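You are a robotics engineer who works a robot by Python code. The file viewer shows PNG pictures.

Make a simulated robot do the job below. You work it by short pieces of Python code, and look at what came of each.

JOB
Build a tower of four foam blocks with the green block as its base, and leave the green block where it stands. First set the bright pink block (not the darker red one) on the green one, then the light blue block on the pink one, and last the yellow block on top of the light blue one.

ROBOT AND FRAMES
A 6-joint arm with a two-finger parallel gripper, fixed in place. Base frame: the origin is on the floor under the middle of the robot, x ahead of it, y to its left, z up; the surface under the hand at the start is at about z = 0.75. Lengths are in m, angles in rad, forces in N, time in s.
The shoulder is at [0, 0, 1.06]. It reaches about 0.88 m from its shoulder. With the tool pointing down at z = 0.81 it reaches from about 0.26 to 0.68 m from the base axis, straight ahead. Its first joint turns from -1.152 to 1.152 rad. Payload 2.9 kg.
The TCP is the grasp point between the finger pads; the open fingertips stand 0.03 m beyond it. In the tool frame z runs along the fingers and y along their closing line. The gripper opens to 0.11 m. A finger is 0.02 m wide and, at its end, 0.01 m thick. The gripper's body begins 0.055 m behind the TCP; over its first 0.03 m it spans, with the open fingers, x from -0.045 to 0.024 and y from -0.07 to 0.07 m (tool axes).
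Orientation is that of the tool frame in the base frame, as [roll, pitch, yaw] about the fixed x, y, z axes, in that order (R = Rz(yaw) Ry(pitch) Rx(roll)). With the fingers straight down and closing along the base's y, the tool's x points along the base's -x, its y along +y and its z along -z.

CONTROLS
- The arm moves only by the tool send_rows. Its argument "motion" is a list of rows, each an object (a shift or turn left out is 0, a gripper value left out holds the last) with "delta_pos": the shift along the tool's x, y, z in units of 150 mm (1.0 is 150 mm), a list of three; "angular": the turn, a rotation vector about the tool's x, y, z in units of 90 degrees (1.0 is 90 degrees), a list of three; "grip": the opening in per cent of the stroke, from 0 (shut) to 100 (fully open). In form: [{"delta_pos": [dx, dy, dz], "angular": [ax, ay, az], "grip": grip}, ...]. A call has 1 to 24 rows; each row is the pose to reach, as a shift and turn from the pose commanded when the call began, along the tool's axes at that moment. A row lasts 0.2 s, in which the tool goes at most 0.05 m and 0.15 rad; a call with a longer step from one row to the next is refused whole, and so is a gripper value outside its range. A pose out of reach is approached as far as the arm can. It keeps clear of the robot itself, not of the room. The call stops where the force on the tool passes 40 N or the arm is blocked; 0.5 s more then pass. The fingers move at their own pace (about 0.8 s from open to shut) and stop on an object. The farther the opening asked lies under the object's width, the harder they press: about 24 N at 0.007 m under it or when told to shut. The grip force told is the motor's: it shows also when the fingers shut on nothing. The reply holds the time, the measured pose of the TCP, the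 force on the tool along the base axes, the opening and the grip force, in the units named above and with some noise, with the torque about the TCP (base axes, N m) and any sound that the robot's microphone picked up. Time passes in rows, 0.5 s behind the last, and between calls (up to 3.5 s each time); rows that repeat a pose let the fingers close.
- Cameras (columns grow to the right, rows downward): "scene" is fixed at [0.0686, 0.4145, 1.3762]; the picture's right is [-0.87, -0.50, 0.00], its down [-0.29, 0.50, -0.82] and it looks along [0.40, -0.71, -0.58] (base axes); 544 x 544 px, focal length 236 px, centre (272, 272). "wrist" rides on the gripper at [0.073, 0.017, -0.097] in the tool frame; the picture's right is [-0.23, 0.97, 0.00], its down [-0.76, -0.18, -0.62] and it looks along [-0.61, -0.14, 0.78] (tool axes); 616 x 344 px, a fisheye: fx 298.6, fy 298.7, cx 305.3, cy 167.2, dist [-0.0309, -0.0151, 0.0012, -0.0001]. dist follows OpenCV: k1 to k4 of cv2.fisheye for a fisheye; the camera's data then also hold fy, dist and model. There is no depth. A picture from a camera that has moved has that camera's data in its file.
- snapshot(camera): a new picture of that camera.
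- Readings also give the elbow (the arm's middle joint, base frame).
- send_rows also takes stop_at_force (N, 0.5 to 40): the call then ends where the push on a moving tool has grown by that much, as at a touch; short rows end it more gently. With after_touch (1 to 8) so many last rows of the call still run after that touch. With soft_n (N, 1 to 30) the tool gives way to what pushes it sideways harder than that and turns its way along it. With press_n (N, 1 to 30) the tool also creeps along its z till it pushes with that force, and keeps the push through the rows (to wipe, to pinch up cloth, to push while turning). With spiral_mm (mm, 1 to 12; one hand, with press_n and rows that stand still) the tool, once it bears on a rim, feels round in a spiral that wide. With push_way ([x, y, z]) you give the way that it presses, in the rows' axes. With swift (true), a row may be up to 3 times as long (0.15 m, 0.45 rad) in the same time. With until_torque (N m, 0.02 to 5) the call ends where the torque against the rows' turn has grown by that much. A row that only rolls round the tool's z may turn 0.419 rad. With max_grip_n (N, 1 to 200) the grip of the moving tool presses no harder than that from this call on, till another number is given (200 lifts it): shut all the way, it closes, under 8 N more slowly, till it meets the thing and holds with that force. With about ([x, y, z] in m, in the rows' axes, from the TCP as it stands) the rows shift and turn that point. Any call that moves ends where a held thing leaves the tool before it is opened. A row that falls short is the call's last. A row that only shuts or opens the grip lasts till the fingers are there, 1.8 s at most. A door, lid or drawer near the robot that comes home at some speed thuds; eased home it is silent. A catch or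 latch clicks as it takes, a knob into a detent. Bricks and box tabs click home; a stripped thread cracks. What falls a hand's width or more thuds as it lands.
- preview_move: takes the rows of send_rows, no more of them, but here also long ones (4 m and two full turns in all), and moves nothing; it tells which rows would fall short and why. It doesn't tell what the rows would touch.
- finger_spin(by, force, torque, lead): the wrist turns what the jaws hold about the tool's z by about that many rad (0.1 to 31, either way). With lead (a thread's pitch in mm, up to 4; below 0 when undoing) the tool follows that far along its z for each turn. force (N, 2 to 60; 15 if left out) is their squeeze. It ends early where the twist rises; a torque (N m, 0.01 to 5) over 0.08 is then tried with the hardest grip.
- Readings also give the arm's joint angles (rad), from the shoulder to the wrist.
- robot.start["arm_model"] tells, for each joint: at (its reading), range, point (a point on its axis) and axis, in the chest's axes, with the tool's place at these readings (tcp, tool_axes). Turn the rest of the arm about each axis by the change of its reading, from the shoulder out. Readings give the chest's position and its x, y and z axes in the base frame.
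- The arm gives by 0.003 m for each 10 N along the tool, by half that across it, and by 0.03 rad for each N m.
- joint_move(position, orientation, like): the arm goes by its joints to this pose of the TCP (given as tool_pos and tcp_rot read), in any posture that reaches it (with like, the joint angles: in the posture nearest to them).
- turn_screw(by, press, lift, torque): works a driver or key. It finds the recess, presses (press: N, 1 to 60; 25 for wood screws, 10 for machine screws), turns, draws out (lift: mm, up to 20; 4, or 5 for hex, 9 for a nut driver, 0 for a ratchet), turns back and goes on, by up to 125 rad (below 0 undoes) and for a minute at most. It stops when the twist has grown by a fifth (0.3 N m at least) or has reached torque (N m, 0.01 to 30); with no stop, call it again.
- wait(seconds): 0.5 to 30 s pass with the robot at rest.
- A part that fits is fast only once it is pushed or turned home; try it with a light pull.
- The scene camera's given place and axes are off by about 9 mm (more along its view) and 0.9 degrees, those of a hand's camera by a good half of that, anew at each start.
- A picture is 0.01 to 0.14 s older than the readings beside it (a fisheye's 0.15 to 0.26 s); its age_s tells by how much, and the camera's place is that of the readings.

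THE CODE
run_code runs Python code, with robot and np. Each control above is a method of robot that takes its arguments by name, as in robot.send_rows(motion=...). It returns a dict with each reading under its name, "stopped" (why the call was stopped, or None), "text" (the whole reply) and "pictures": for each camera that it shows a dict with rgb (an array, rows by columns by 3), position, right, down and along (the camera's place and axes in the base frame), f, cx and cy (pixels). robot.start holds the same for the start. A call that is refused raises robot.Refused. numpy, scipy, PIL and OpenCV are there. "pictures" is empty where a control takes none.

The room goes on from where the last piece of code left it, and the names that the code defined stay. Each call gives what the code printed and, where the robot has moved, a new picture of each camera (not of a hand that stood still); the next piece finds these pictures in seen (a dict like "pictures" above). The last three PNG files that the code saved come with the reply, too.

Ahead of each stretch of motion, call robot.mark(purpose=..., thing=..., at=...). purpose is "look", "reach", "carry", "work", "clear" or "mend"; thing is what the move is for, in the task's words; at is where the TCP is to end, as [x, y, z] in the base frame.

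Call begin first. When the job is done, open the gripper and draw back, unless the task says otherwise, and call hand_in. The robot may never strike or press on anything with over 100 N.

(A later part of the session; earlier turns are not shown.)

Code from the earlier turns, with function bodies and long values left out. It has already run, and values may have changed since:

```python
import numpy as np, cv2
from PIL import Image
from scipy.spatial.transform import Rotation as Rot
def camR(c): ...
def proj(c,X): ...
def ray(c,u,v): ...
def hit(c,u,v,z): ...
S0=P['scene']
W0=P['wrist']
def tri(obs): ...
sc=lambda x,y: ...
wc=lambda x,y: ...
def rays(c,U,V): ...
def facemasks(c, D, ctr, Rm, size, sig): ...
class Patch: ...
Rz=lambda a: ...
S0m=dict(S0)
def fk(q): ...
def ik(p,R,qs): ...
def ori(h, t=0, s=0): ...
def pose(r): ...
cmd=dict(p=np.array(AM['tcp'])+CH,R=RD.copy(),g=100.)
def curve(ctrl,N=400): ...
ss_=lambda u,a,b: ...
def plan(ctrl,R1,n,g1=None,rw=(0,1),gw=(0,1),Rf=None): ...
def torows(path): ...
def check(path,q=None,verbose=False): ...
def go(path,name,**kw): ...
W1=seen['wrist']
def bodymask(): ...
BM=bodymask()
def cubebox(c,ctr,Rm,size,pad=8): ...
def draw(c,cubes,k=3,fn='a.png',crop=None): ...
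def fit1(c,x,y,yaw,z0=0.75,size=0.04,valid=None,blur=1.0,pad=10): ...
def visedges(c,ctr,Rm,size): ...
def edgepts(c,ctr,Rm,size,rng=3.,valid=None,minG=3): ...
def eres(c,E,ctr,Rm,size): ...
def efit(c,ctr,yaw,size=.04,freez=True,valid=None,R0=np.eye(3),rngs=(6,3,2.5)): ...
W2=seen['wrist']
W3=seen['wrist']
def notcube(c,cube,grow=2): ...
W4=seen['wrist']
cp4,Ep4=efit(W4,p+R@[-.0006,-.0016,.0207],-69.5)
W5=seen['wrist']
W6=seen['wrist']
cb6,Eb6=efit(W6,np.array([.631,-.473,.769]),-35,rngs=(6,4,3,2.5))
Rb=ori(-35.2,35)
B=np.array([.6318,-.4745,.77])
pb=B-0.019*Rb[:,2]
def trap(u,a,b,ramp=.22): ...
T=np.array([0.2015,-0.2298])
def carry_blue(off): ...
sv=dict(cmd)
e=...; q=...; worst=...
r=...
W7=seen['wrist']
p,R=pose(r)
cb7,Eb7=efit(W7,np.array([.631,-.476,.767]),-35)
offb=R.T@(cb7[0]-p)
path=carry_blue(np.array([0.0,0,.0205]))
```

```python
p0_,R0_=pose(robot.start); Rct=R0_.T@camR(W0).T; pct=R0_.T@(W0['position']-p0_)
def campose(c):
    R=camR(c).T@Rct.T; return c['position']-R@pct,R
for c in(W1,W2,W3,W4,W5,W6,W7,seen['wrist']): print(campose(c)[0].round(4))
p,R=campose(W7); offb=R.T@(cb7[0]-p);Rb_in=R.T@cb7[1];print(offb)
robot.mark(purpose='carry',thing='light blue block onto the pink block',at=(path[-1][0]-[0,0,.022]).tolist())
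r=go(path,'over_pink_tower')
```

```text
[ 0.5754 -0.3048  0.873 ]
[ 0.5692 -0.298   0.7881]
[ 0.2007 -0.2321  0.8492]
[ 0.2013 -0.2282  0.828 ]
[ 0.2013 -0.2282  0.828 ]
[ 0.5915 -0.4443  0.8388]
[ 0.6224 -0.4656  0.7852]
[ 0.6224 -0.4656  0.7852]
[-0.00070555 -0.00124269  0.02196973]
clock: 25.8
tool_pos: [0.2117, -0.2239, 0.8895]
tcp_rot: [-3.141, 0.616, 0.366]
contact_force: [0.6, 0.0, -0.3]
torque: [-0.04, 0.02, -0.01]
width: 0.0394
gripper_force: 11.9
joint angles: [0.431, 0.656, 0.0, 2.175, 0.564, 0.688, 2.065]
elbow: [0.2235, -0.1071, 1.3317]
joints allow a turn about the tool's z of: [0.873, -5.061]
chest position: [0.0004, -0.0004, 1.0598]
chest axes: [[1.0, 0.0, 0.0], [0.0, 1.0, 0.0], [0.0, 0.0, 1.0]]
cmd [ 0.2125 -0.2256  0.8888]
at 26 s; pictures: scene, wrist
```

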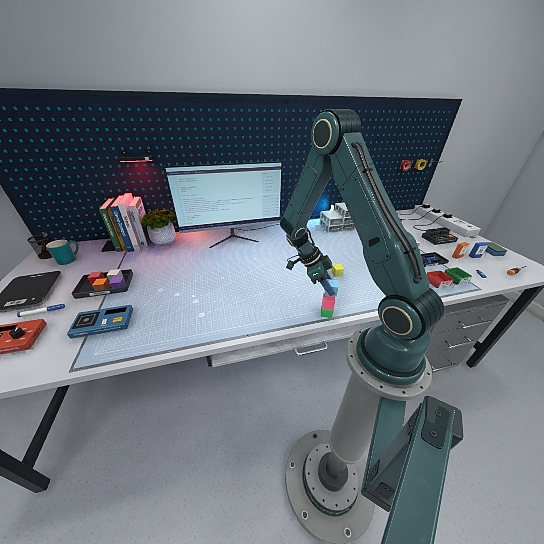

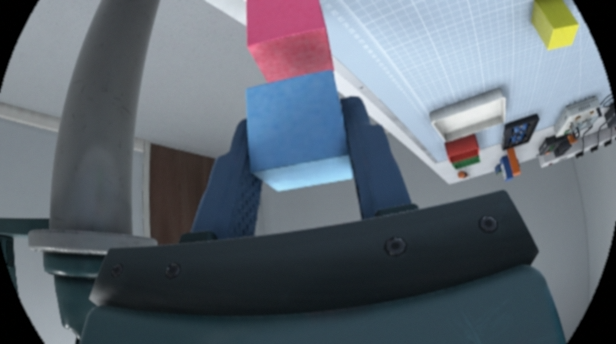

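```python
W8=seen['wrist'];S8=seen['scene'];p,R=campose(W8);print(p.round(4), Rot.from_matrix(R@Rb_in).as_euler('xyz',degrees=True))
cb8,Eb8=efit(W8,p+R@offb,-159.2);print(R.T@(cb8[0]-p))
vm=notcube(W8,cb8)
cp8,Ep8=efit(W8,np.array([.1995,-.229,.808]),-159.3,valid=vm,rngs=(8,5,3,2.5))
cp8b,_=efit(W8,np.array([*cp8[0][:2],.8076]),-159.3,valid=vm,freez=False)
cy8,_=efit(W8,np.array([.243,-.497,.767]),-50,freez=False)
draw(W8,[cb8,cp8],k=5,crop=(200,0,420,210))
draw(S8,[],k=10,crop=(290,245,370,330),fn='b.png')
```

```text
[ 0.2125 -0.2232  0.8895] [   0.17334664   -0.35749455 -158.99760994]
[ 0.1994 -0.2266  0.8719] -159.0 n 120 med 0.17
[-0.0007952  -0.00142025  0.02218422]
[ 0.1995 -0.2281  0.8069] -159.5 n 57 med 0.1
[ 0.2001 -0.228   0.8076] -159.3 n 56 med 0.23
[ 0.2449 -0.4917  0.767 ] -50.0 n 49 med 0.3
at 26 s; pictures: a.png, b.png
```

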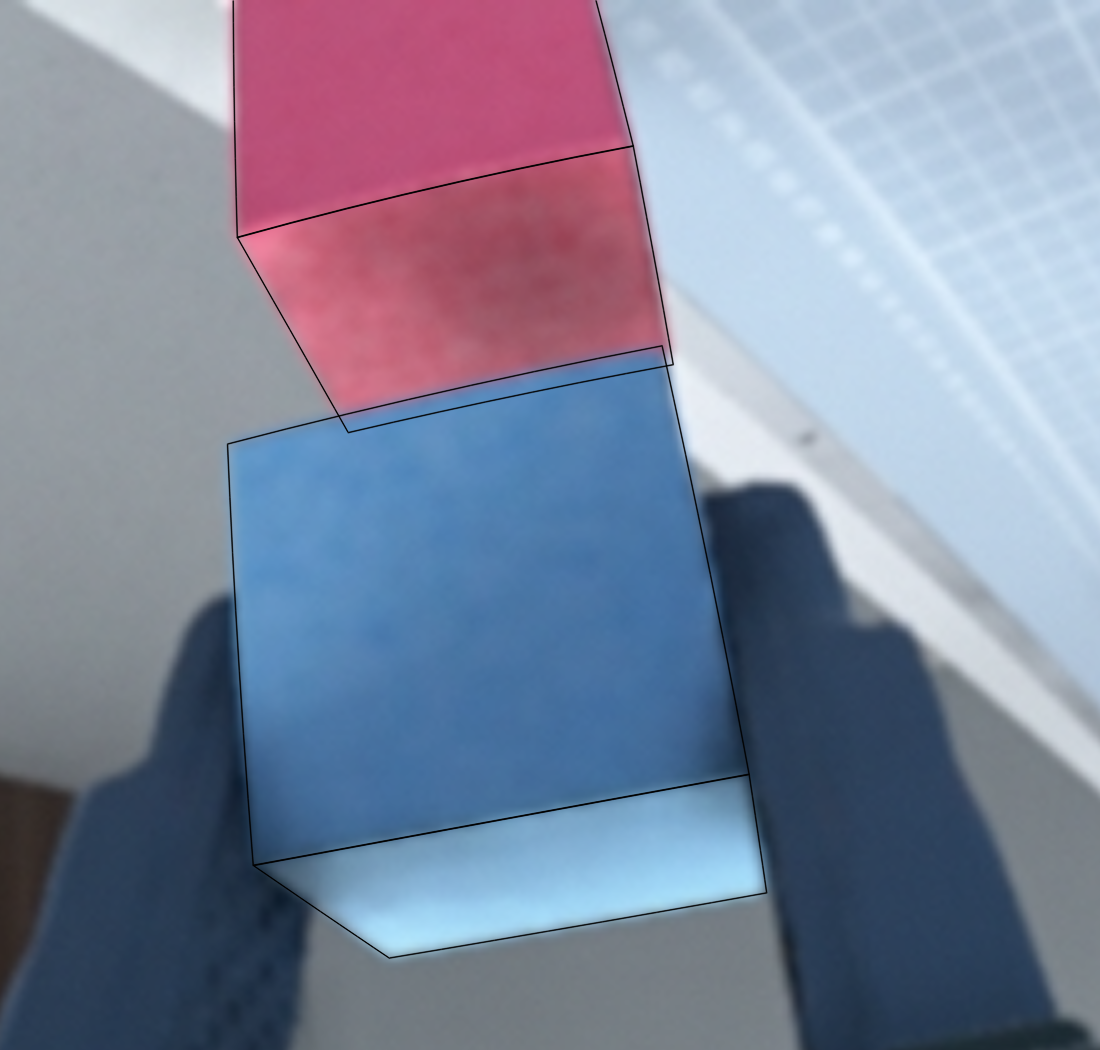

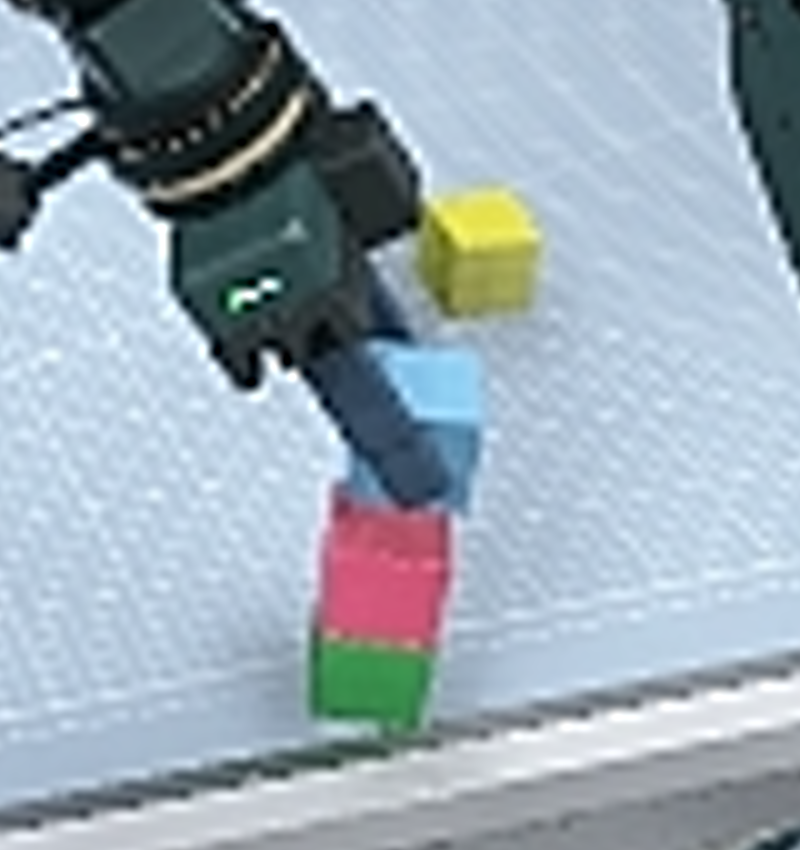

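```python
tgt=np.array([0.2125,-0.2268,0.8630])
path=plan([tgt+[0,0,.012],tgt],cmd['R'],7)
Rt=cmd['R'].copy()
robot.mark(purpose='carry',thing='light blue block onto the pink block',at=tgt.tolist())
r=go(path,'set_blue',stop_at_force=3)
```

```text
clock: 27.8
tool_pos: [0.2117, -0.2264, 0.8665]
tcp_rot: [-3.141, 0.616, 0.366]
contact_force: [0.0, -0.3, 0.9]
torque: [0.01, 0.01, 0.02]
width: 0.0394
gripper_force: 11.6
joint angles: [0.438, 0.721, 0.0, 2.162, 0.545, 0.637, 2.093]
elbow: [0.2377, -0.1121, 1.3152]
joints allow a turn about the tool's z of: [0.873, -5.061]
chest position: [0.0004, -0.0004, 1.0598]
chest axes: [[1.0, 0.0, 0.0], [0.0, 1.0, 0.0], [0.0, 0.0, 1.0]]
stopped in row 7: the force on the tool changed by as much as was asked; the commanded pose now lies on the row's line, as far along as the tool got
cmd [ 0.2117 -0.2264  0.8665]
at 28 s; pictures: scene, wrist
```

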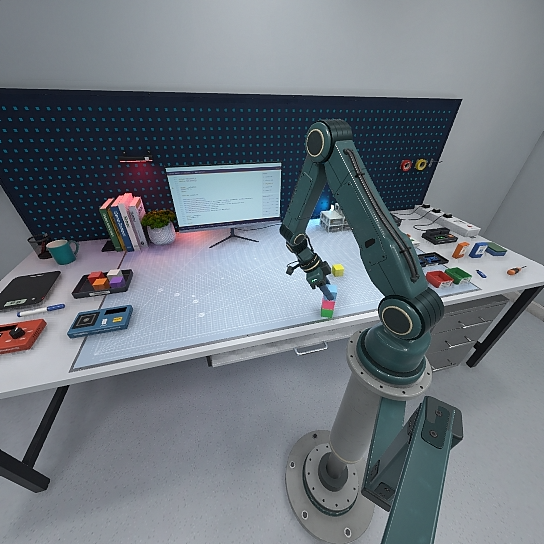

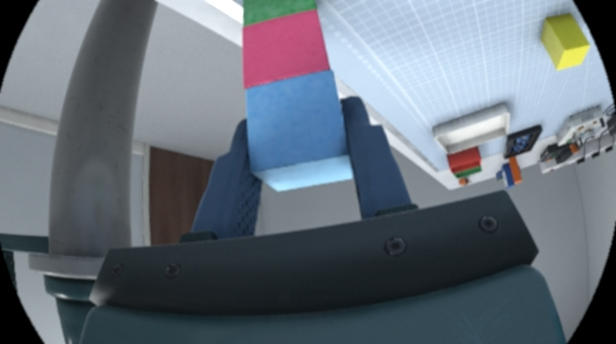

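```python
W9=seen['wrist'];p,R=campose(W9);print(p.round(4))
cb9,_=efit(W9,p+R@offb,-159.2)
cp9,_=efit(W9,np.array([.1995,-.228,.8075]),-159.3,valid=notcube(W9,cb9))
draw(W9,[],k=5,crop=(200,0,420,210))
cmd['p']=np.array([0.2125,-0.2268,0.8655]);cmd['R']=Rt.copy()
HP=np.array([[x,y,z] for x in(-.01,0,.01) for y in(0,.012) for z in np.linspace(-.055,.03,9)])
def clearance(path,top):
    out=[];pp=(cmd['p'],cmd['R'],cmd['g'])
    for p,R,g in path:
        w=g*.0011/2
        pts=np.vstack([HP+[0,w,0],(HP+[0,w,0])*[1,-1,1],[[x,y,-.055] for x in(-.045,.024) for y in np.linspace(-.07,.07,7)],[[.073,.017,-.085],[.1,.017,-.1]]])@R.T+p
        l=(pts-np.r_[T,0])@Rz(np.radians(-69.3))
        d=np.c_[np.maximum(np.abs(l[:,:2])-.02,0),np.maximum(l[:,2]-top,0)]
        out.append(np.linalg.norm(d,axis=1).min())
    return np.round(out,3)
Ry_=ori(-140,12);Y=np.array([.2435,-.496,.77]);py=Y-0.018*Ry_[:,2];pre=py-0.07*Ry_[:,2]
cmd['g']=70.
path=plan([cmd['p']+[.04,.025,.14],pre-0.13*Ry_[:,2],pre],Ry_,15,rw=(.3,.95))
print(clearance(path,.87));check(path,verbose=True)
```

```text
[ 0.2132 -0.2264  0.8651]
[ 0.2002 -0.2298  0.8474] -158.8 n 121 med 0.13
[ 0.1995 -0.229   0.8065] -159.4 n 49 med 0.05
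[0.018 0.017 0.013 0.025 0.045 0.057 0.073 0.096 0.121 0.144 0.162 0.165
 0.166 0.165 0.164]
[ 0.214 -0.226  0.87 ] [0.44 0.71 0.   2.16 0.54 0.65 2.09] [0.005 0.    0.013 0.   ] 70
[ 0.218 -0.225  0.883] [0.43 0.68 0.   2.16 0.56 0.68 2.07] [0.013 0.    0.038 0.   ] 70
[ 0.224 -0.227  0.902] [0.42 0.64 0.   2.13 0.58 0.74 2.03] [0.021 0.    0.058 0.   ] 70
[ 0.232 -0.238  0.925] [0.43 0.6  0.   2.08 0.64 0.81 1.95] [0.027 0.    0.08  0.   ] 70
[ 0.241 -0.26   0.945] [0.47 0.59 0.   2.   0.7  0.86 1.84] [0.031 0.004 0.118 0.   ] 70
[ 0.25  -0.292  0.957] [0.52 0.6  0.   1.91 0.75 0.88 1.7 ] [0.035 0.029 0.132 0.   ] 70
[ 0.256 -0.327  0.961] [0.59 0.62 0.   1.82 0.75 0.88 1.58] [0.037 0.052 0.119 0.   ] 70
[ 0.261 -0.364  0.958] [0.67 0.66 0.   1.73 0.71 0.86 1.49] [0.037 0.068 0.098 0.   ] 70
[ 0.264 -0.399  0.948] [0.74 0.7  0.   1.65 0.63 0.84 1.41] [0.037 0.077 0.079 0.   ] 70
[ 0.265 -0.431  0.933] [0.81 0.75 0.   1.58 0.55 0.82 1.36] [0.035 0.08  0.089 0.   ] 70
[ 0.264 -0.455  0.913] [0.88 0.8  0.   1.53 0.45 0.8  1.32] [0.031 0.076 0.093 0.   ] 70
[ 0.262 -0.471  0.892] [0.92 0.85 0.   1.5  0.37 0.77 1.3 ] [0.027 0.065 0.083 0.   ] 70
[ 0.26  -0.48   0.874] [0.96 0.88 0.   1.48 0.31 0.74 1.29] [0.021 0.047 0.061 0.   ] 70
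[ 0.258 -0.483  0.861] [0.97 0.91 0.   1.48 0.28 0.71 1.28] [0.013 0.023 0.031 0.   ] 70
[ 0.258 -0.484  0.856] [0.98 0.92 0.   1.48 0.28 0.71 1.28] [0.005 0.001 0.009 0.   ] 70
max step,rot,dq,err [0.0373 0.0799 0.1315 0.    ]
every row is in reach
at 28 s; pictures: scene, wrist, a.png
```

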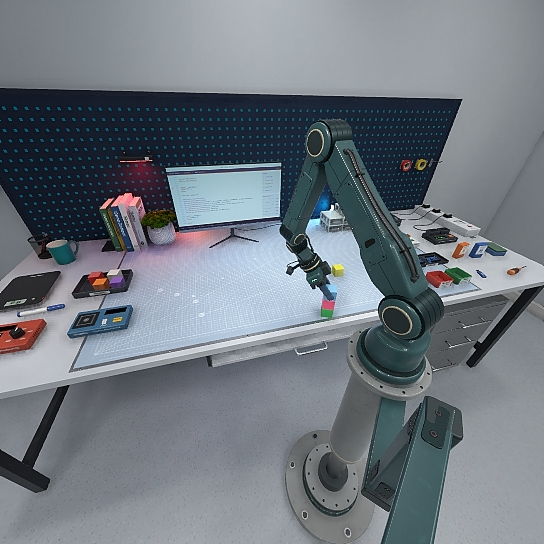

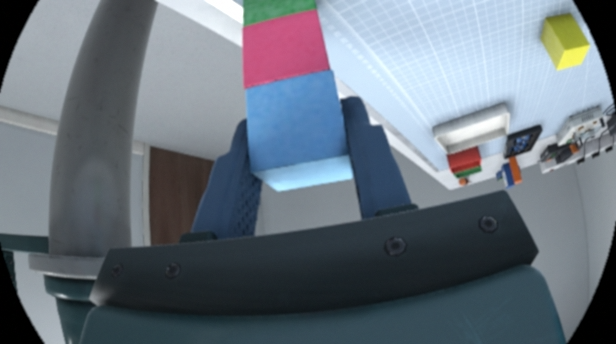

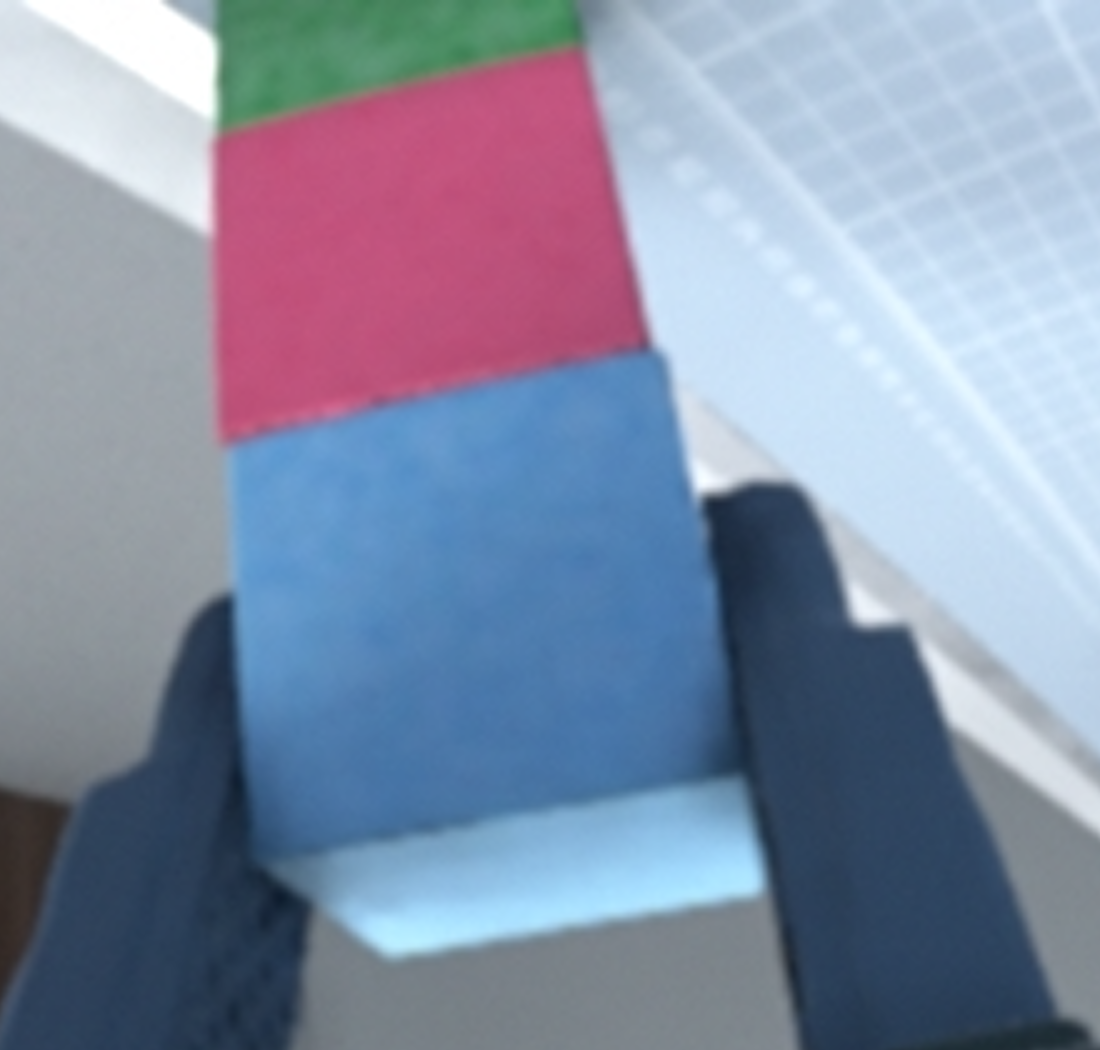

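```python
robot.mark(purpose='clear',thing='light blue block',at=cmd['p'].tolist())
r=go([(cmd['p'],cmd['R'],72.)],'open_blue')
up=np.array([.035,.0135,.10])
path=plan([cmd['p']+.25*up,cmd['p']+1.0*up,pre-0.10*Ry_[:,2],pre],Ry_,16,rw=(.3,.95))
cl=clearance(path,.87);print(cl);check(path)
if r['width']>.07 and cl.min()>.012:
    robot.mark(purpose='reach',thing='yellow block',at=py.tolist())
    r=go(path,'pre_yellow')
```

```text
clock: 28.6
tool_pos: [0.2117, -0.2264, 0.8664]
tcp_rot: [-3.141, 0.616, 0.366]
contact_force: [-0.1, 0.1, 0.6]
mean force: [-0.22, 0.12, 0.9]
torque: [-0.01, 0.04, -0.03]
width: 0.0797
gripper_force: 0.0
joint angles: [0.438, 0.721, 0.0, 2.164, 0.543, 0.637, 2.093]
elbow: [0.2396, -0.1108, 1.3147]
joints allow a turn about the tool's z of: [0.873, -5.061]
chest position: [0.0004, -0.0004, 1.0598]
chest axes: [[1.0, 0.0, 0.0], [0.0, 1.0, 0.0], [0.0, 0.0, 1.0]]
cmd [ 0.2125 -0.2268  0.8655]
[0.018 0.019 0.019 0.031 0.049 0.058 0.061 0.076 0.101 0.127 0.151 0.167
 0.168 0.166 0.165 0.164]
max step,rot,dq,err [0.0376 0.0743 0.1281 0.    ]
every row is in reach
clock: 32.3
tool_pos: [0.257, -0.4843, 0.8548]
tcp_rot: [-3.141, 0.211, 0.696]
contact_force: [0.3, -0.7, 0.2]
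torque: [-0.02, 0.0, 0.02]
width: 0.0797
gripper_force: 0.0
joint angles: [0.976, 0.916, 0.0, 1.482, 0.278, 0.703, 1.286]
elbow: [0.1722, -0.2568, 1.2606]
joints allow a turn about the tool's z of: [1.571, -4.189]
chest position: [0.0004, -0.0004, 1.0598]
chest axes: [[1.0, 0.0, 0.0], [0.0, 1.0, 0.0], [0.0, 0.0, 1.0]]
cmd [ 0.2575 -0.4842  0.8561]
at 32 s; pictures: scene, wrist
```

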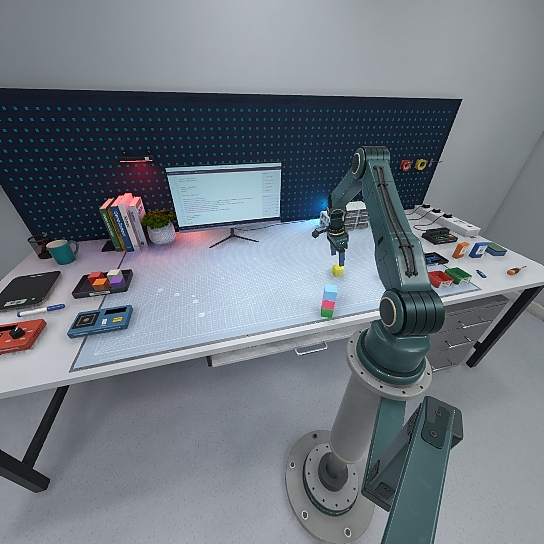

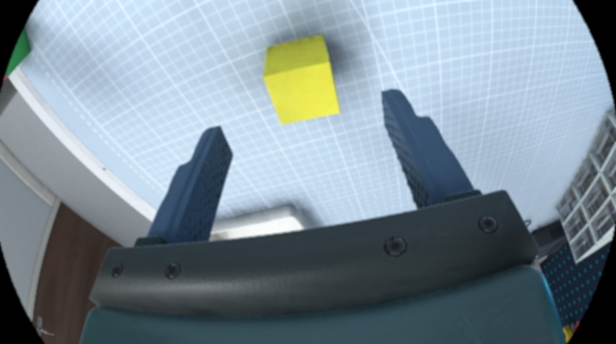

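```python
W10=seen['wrist'];p,R=campose(W10)
cy10,_=efit(W10,np.array([.243,-.496,.767]),-140,rngs=(8,5,3,2.5))
print(p.round(4),R.T@(cy10[0]-p))
yaw=np.degrees(np.arctan2(cy10[1][1,0],cy10[1][0,0]))
Yt=cy10[0]-R@np.array([-.0005,-.0015,.004]);print(Yt,yaw)
draw(W10,[cy10],k=5,crop=(200,0,420,180))
Ry_=ori(yaw,12);Y2=np.r_[Yt[:2],.77];py=Y2-0.0185*Ry_[:,2]
path=plan([py-0.035*Ry_[:,2],py],Ry_,6,g1=62,gw=(.3,1))+[(py,Ry_,0.)]
check(path)
if np.linalg.norm(Y2-Y)<.008 and abs(yaw+140)<4:
    robot.mark(purpose='reach',thing='yellow block',at=py.tolist())
    r=go(path,'grip_yellow',max_grip_n=12)
```

```text
[ 0.2418 -0.494   0.7642] -140.1 n 83 med 0.13
[ 0.2571 -0.4834  0.8551] [ 0.00085116 -0.00168948  0.09272542]
[ 0.24376252 -0.4942642   0.76804319] -140.08497556979395
max step,rot,dq,err [0.0167 0.0004 0.0335 0.    ]
every row is in reach
clock: 35.6
tool_pos: [0.2468, -0.4921, 0.7892]
tcp_rot: [-3.141, 0.211, 0.695]
contact_force: [0.0, -0.8, 0.1]
torque: [-0.03, 0.0, 0.01]
width: 0.0395
gripper_force: 12.4
joint angles: [1.002, 1.051, 0.0, 1.45, 0.255, 0.597, 1.295]
elbow: [0.1768, -0.2796, 1.2178]
joints allow a turn about the tool's z of: [1.571, -4.189]
chest position: [0.0004, -0.0004, 1.0598]
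chest axes: [[1.0, 0.0, 0.0], [0.0, 1.0, 0.0], [0.0, 0.0, 1.0]]
cmd [ 0.2467 -0.4918  0.7881]
at 36 s; pictures: scene, wrist, a.png
```

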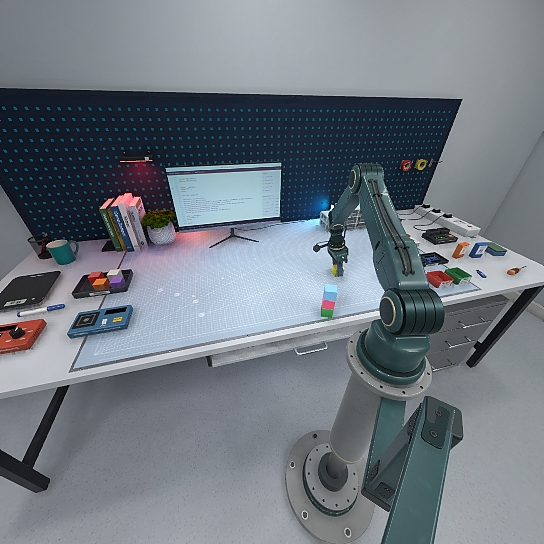

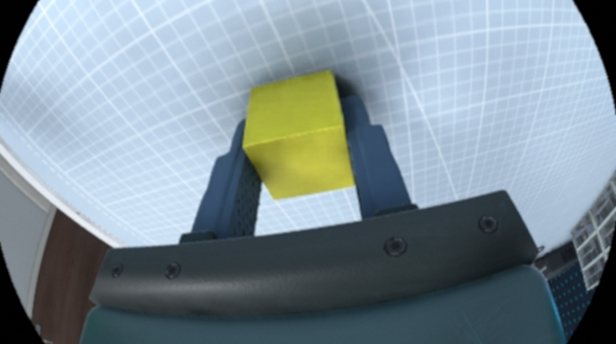

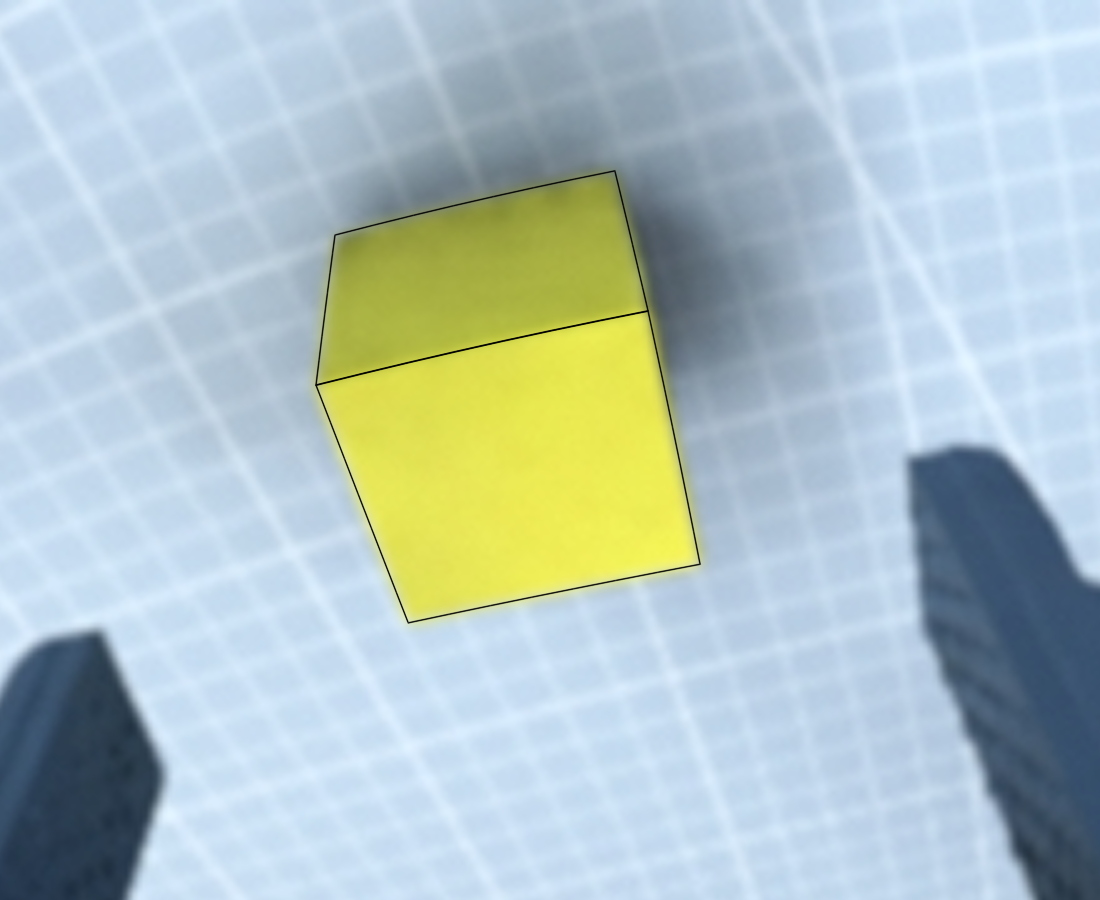

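```python
W11=seen['wrist'];p,R=campose(W11)
cy11,_=efit(W11,p+R@[0,-.0015,.022],-140)
offy=R.T@(cy11[0]-p);print(p.round(4),offy)
Rt=ori(-159.3,12); hv=np.r_[0.2012,-0.2305,0.89+0.022]-Rt@np.array([offy[0]+.0005,0,offy[2]-.003])
path=plan([cmd['p']+[0,0,.14],hv+[0.005,-.06,.06],hv+[0,0,.03],hv],Rt,15,rw=(.15,.85))
cl=clearance([(a,b,36) for a,b,c in path],.87);print(cl);check(path,verbose=True)
if cl.min()>.02:
    robot.mark(purpose='carry',thing='yellow block onto the light blue block',at=(hv-[0,0,.022]).tolist())
    r=go(path,'over_blue_tower')
```

```text
[ 0.2422 -0.493   0.7671] -139.7 n 123 med 0.2
[ 0.2476 -0.4907  0.7888] [-0.00096008 -0.00169234  0.02245715]
[0.165 0.164 0.162 0.161 0.161 0.16  0.146 0.117 0.094 0.082 0.079 0.067
 0.049 0.035 0.03 ]
[ 0.247 -0.492  0.793] [1.   1.04 0.   1.46 0.25 0.6  1.29] [0.005 0.    0.011 0.   ] 0
[ 0.247 -0.491  0.808] [1.   1.01 0.   1.47 0.26 0.62 1.29] [0.015 0.    0.031 0.   ] 0
[ 0.246 -0.489  0.831] [1.   0.96 0.   1.48 0.26 0.66 1.28] [0.023 0.005 0.049 0.   ] 0
[ 0.245 -0.483  0.859] [0.99 0.9  0.   1.51 0.27 0.7  1.3 ] [0.029 0.02  0.064 0.   ] 0
[ 0.243 -0.472  0.891] [0.98 0.82 0.   1.55 0.29 0.74 1.32] [0.034 0.032 0.079 0.   ] 0
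[ 0.239 -0.45   0.923] [0.97 0.72 0.   1.62 0.29 0.77 1.37] [0.038 0.041 0.093 0.   ] 0
[ 0.234 -0.419  0.947] [0.94 0.62 0.   1.72 0.3  0.79 1.44] [0.04  0.046 0.102 0.   ] 0
[ 0.227 -0.382  0.962] [0.9  0.53 0.   1.84 0.29 0.78 1.53] [0.041 0.048 0.12  0.   ] 0
[ 0.22  -0.344  0.972] [0.86 0.44 0.   1.96 0.28 0.77 1.63] [0.04  0.046 0.115 0.   ] 0
[ 0.214 -0.307  0.979] [0.81 0.37 0.   2.06 0.27 0.76 1.73] [0.038 0.041 0.104 0.   ] 0
[ 0.209 -0.273  0.98 ] [0.76 0.31 0.   2.16 0.26 0.75 1.83] [0.034 0.032 0.098 0.   ] 0
[ 0.207 -0.246  0.968] [0.71 0.3  0.   2.23 0.24 0.7  1.92] [0.029 0.02  0.09  0.   ] 0
[ 0.206 -0.233  0.95 ] [0.69 0.32 0.   2.28 0.22 0.63 1.97] [0.022 0.005 0.066 0.   ] 0
[ 0.205 -0.229  0.936] [0.68 0.35 0.   2.3  0.22 0.58 1.99] [0.015 0.    0.05  0.   ] 0
[ 0.205 -0.229  0.931] [0.68 0.37 0.   2.31 0.21 0.56 1.99] [0.005 0.    0.018 0.   ] 0
max step,rot,dq,err [0.0408 0.0478 0.1198 0.    ]
every row is in reach
clock: 39.0
tool_pos: [0.2056, -0.2282, 0.9321]
tcp_rot: [-3.138, 0.214, 0.362]
contact_force: [-0.1, -0.4, 0.4]
torque: [0.01, 0.03, -0.02]
width: 0.0395
gripper_force: 12.1
joint angles: [0.679, 0.363, 0.0, 2.306, 0.216, 0.574, 1.995]
elbow: [0.1217, -0.0974, 1.3926]
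joints allow a turn about the tool's z of: [0.873, -4.887]
chest position: [0.0004, -0.0004, 1.0598]
chest axes: [[1.0, 0.0, 0.0], [0.0, 1.0, 0.0], [0.0, 0.0, 1.0]]
cmd [ 0.2054 -0.2289  0.9309]
at 39 s; pictures: scene, wrist
```

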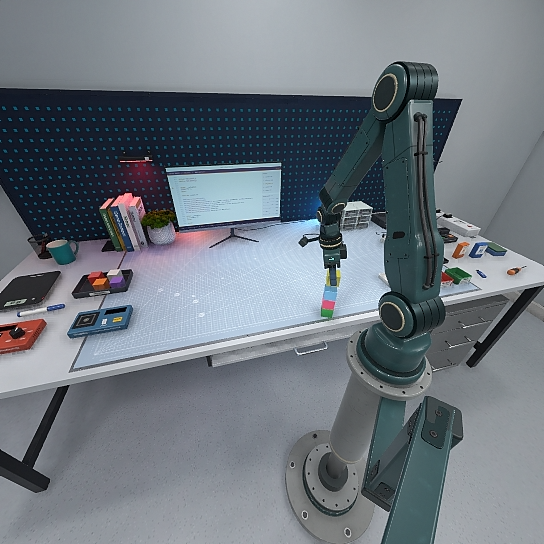

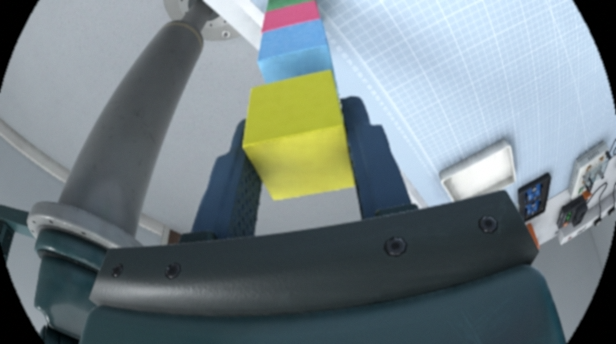

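```python
W12=seen['wrist'];p,R=campose(W12);print(p.round(4))
cy12,_=efit(W12,p+R@offy,-159.2)
vm=notcube(W12,cy12)
cb12,_=efit(W12,np.array([.200,-.229,.847]),-159,valid=vm)
cb12b,_=efit(W12,np.array([.200,-.229,.847]),-159,valid=vm,freez=False)
draw(W12,[cy12,cb12],k=5,crop=(200,0,420,210))
```

```text
[ 0.2056 -0.2283  0.932 ]
[ 0.2004 -0.2286  0.9107] -159.5 n 122 med 0.44
[ 0.2014 -0.2291  0.8465] -159.8 n 54 med 0.28
[ 0.2016 -0.2291  0.847 ] -159.6 n 54 med 0.3
at 39 s; pictures: a.png
```

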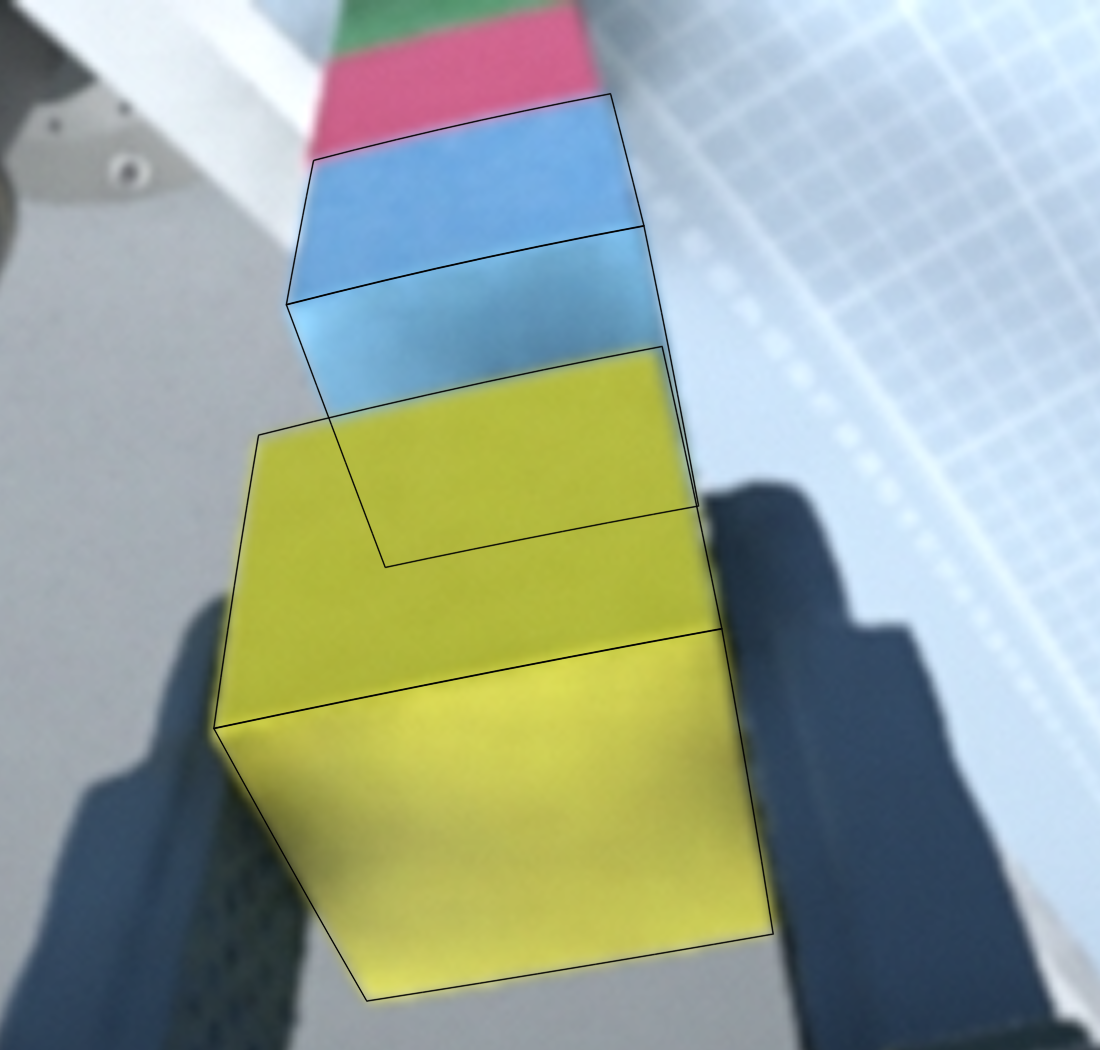

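```python
tgt=np.array([0.2059,-0.2289,0.9062])
path=plan([tgt+[0,0,.012],tgt],Rt,7)
robot.mark(purpose='carry',thing='yellow block onto the light blue block',at=tgt.tolist())
r=go(path,'set_yellow',stop_at_force=3)
W13=r['pictures']['wrist'];p,R=campose(W13);print(p.round(4))
cy13,_=efit(W13,p+R@offy,-159.2)
cb13,_=efit(W13,cb12[0],-159,valid=notcube(W13,cy13))
draw(W13,[],k=5,crop=(200,0,420,210))
```

```text
clock: 41.2
tool_pos: [0.2054, -0.2285, 0.908]
tcp_rot: [-3.14, 0.214, 0.36]
contact_force: [-0.5, -0.1, 1.9]
torque: [-0.04, 0.03, -0.01]
width: 0.0395
gripper_force: 12.3
joint angles: [0.677, 0.431, 0.0, 2.318, 0.208, 0.494, 2.014]
elbow: [0.1389, -0.1128, 1.3794]
joints allow a turn about the tool's z of: [0.873, -4.887]
chest position: [0.0004, -0.0004, 1.0598]
chest axes: [[1.0, 0.0, 0.0], [0.0, 1.0, 0.0], [0.0, 0.0, 1.0]]
stopped in row 7: the force on the tool changed by as much as was asked; the commanded pose now lies on the row's line, as far along as the tool got
cmd [ 0.2054 -0.2285  0.908 ]
Traceback (most recent call last):
  File "code26", line 6, in <module>
    W13=r['pictures']['wrist'];p,R=campose(W13);print(p.round(4))
        ~~~~~~~~~~~~~^^^^^^^^^
KeyError: 'wrist'
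at 41 s; pictures: scene, wrist
```

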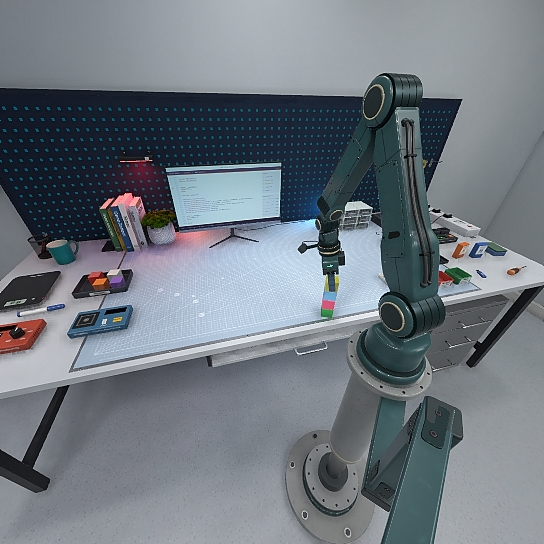

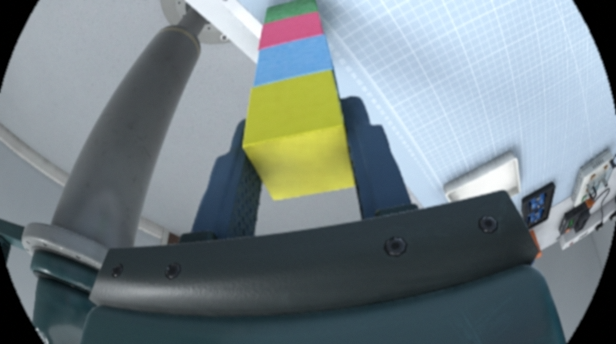

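```python
cmd['p']=np.array([0.2059,-0.2289,0.9075]);cmd['R']=Rt.copy()
end=cmd['p']-0.13*Rt[:,2]
robot.mark(purpose='clear',thing='yellow block and the tower',at=end.tolist())
cmd['g']=80.
path=[(cmd['p'].copy(),Rt,80.)]+plan([end],Rt,8,g1=100,gw=(0,.4))
cl=clearance(path,.91);print(cl);check(path)
r=go(path,'clear')
```

```text
[0.023 0.027 0.03  0.034 0.045 0.063 0.082 0.095 0.1  ]
max step,rot,dq,err [0.0239 0.     0.0836 0.    ]
every row is in reach
clock: 44.3
tool_pos: [0.2318, -0.2203, 1.0353]
tcp_rot: [3.142, 0.21, 0.359]
contact_force: [0.4, 0.7, 0.6]
torque: [-0.02, -0.01, 0.01]
width: 0.1093
gripper_force: 0.1
joint angles: [0.597, 0.164, 0.0, 2.14, 0.295, 0.941, 1.955]
elbow: [0.0725, -0.0504, 1.4185]
joints allow a turn about the tool's z of: [1.047, -4.887]
chest position: [0.0004, -0.0004, 1.0598]
chest axes: [[1.0, 0.0, 0.0], [0.0, 1.0, 0.0], [0.0, 0.0, 1.0]]
cmd [ 0.2312 -0.2193  1.0347]
at 44 s; pictures: scene, wrist
```

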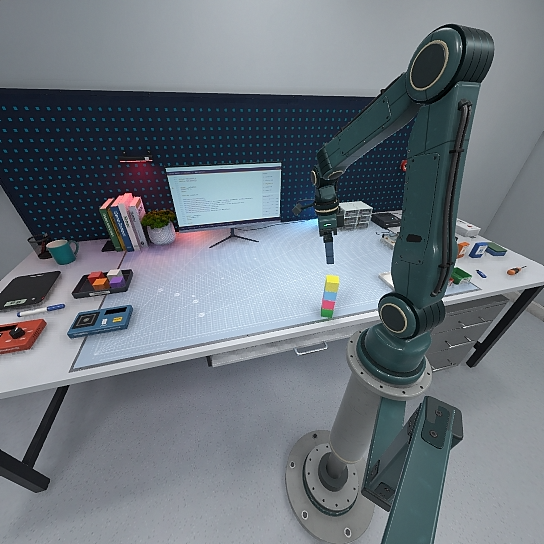

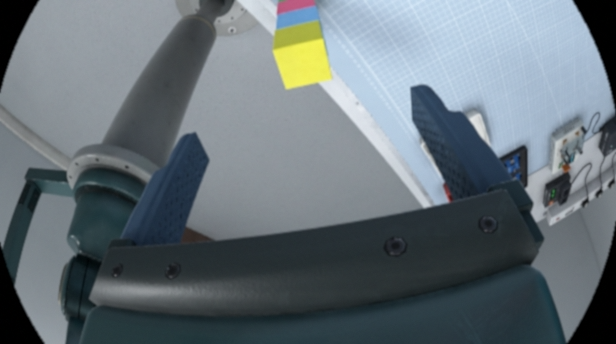

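```python
SE=seen['scene'];WE=seen['wrist']
efit(WE,np.array([.201,-.229,.887]),-159.3)
c=(295,260,365,330)
a=Image.fromarray(S0['rgb']).crop(c).resize((700,700),Image.BICUBIC);b=Image.fromarray(SE['rgb']).crop(c).resize((700,700),Image.BICUBIC)
Image.fromarray(np.hstack([a,b])).save('a.png')
d=np.abs(SE['rgb'].astype(float)-S0m['rgb']).max(2)
Image.fromarray(np.clip(d*3,0,255).astype(np.uint8)).resize((1088,1088)).save('b.png')
```

```text
[ 0.2007 -0.2284  0.8859] -159.7 n 63 med 0.23
at 44 s; pictures: a.png, b.png
```

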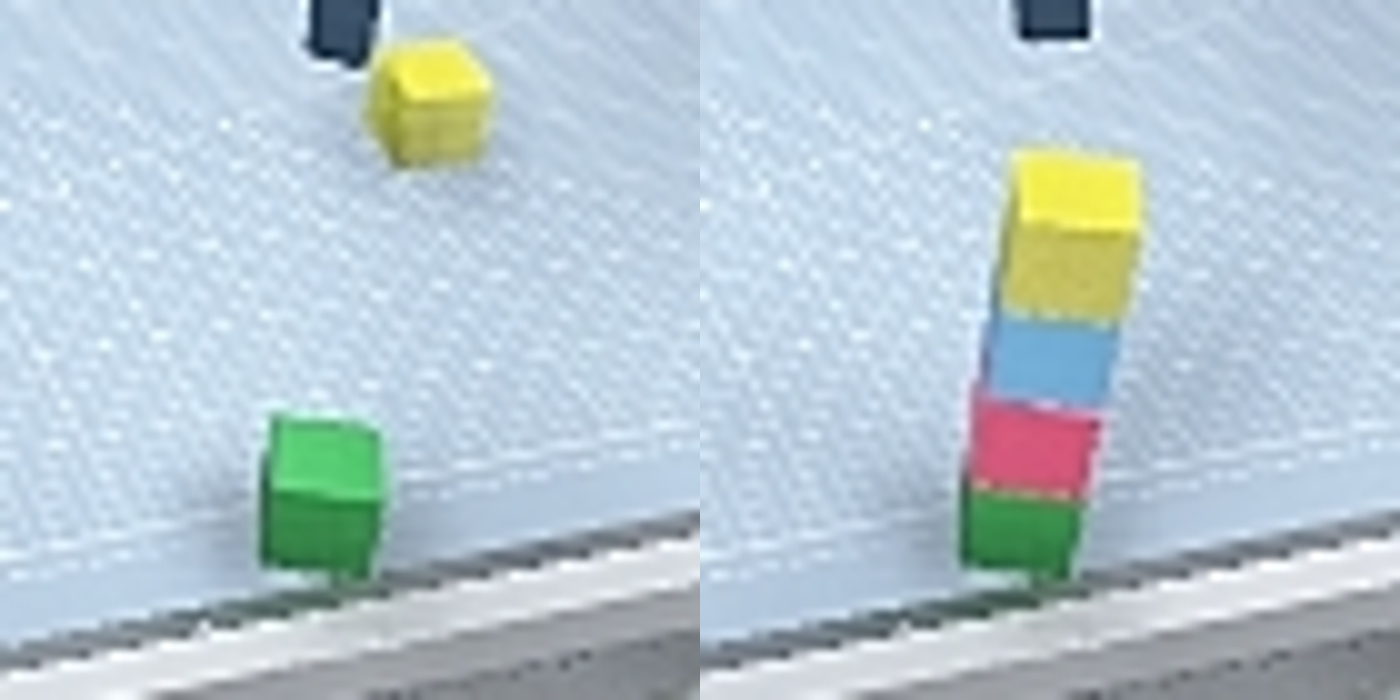

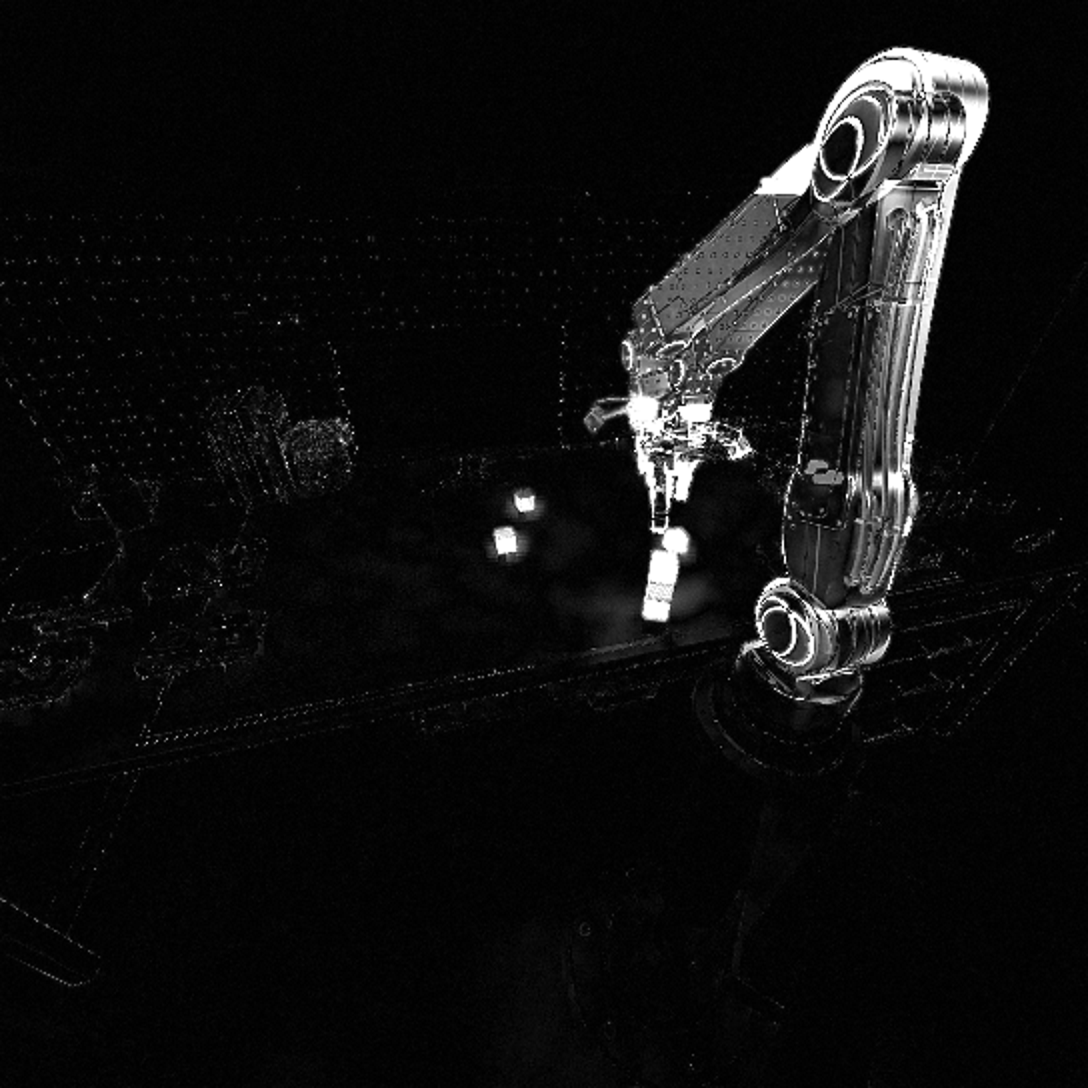

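Request:
hand_in()

```text
Handed in.
```

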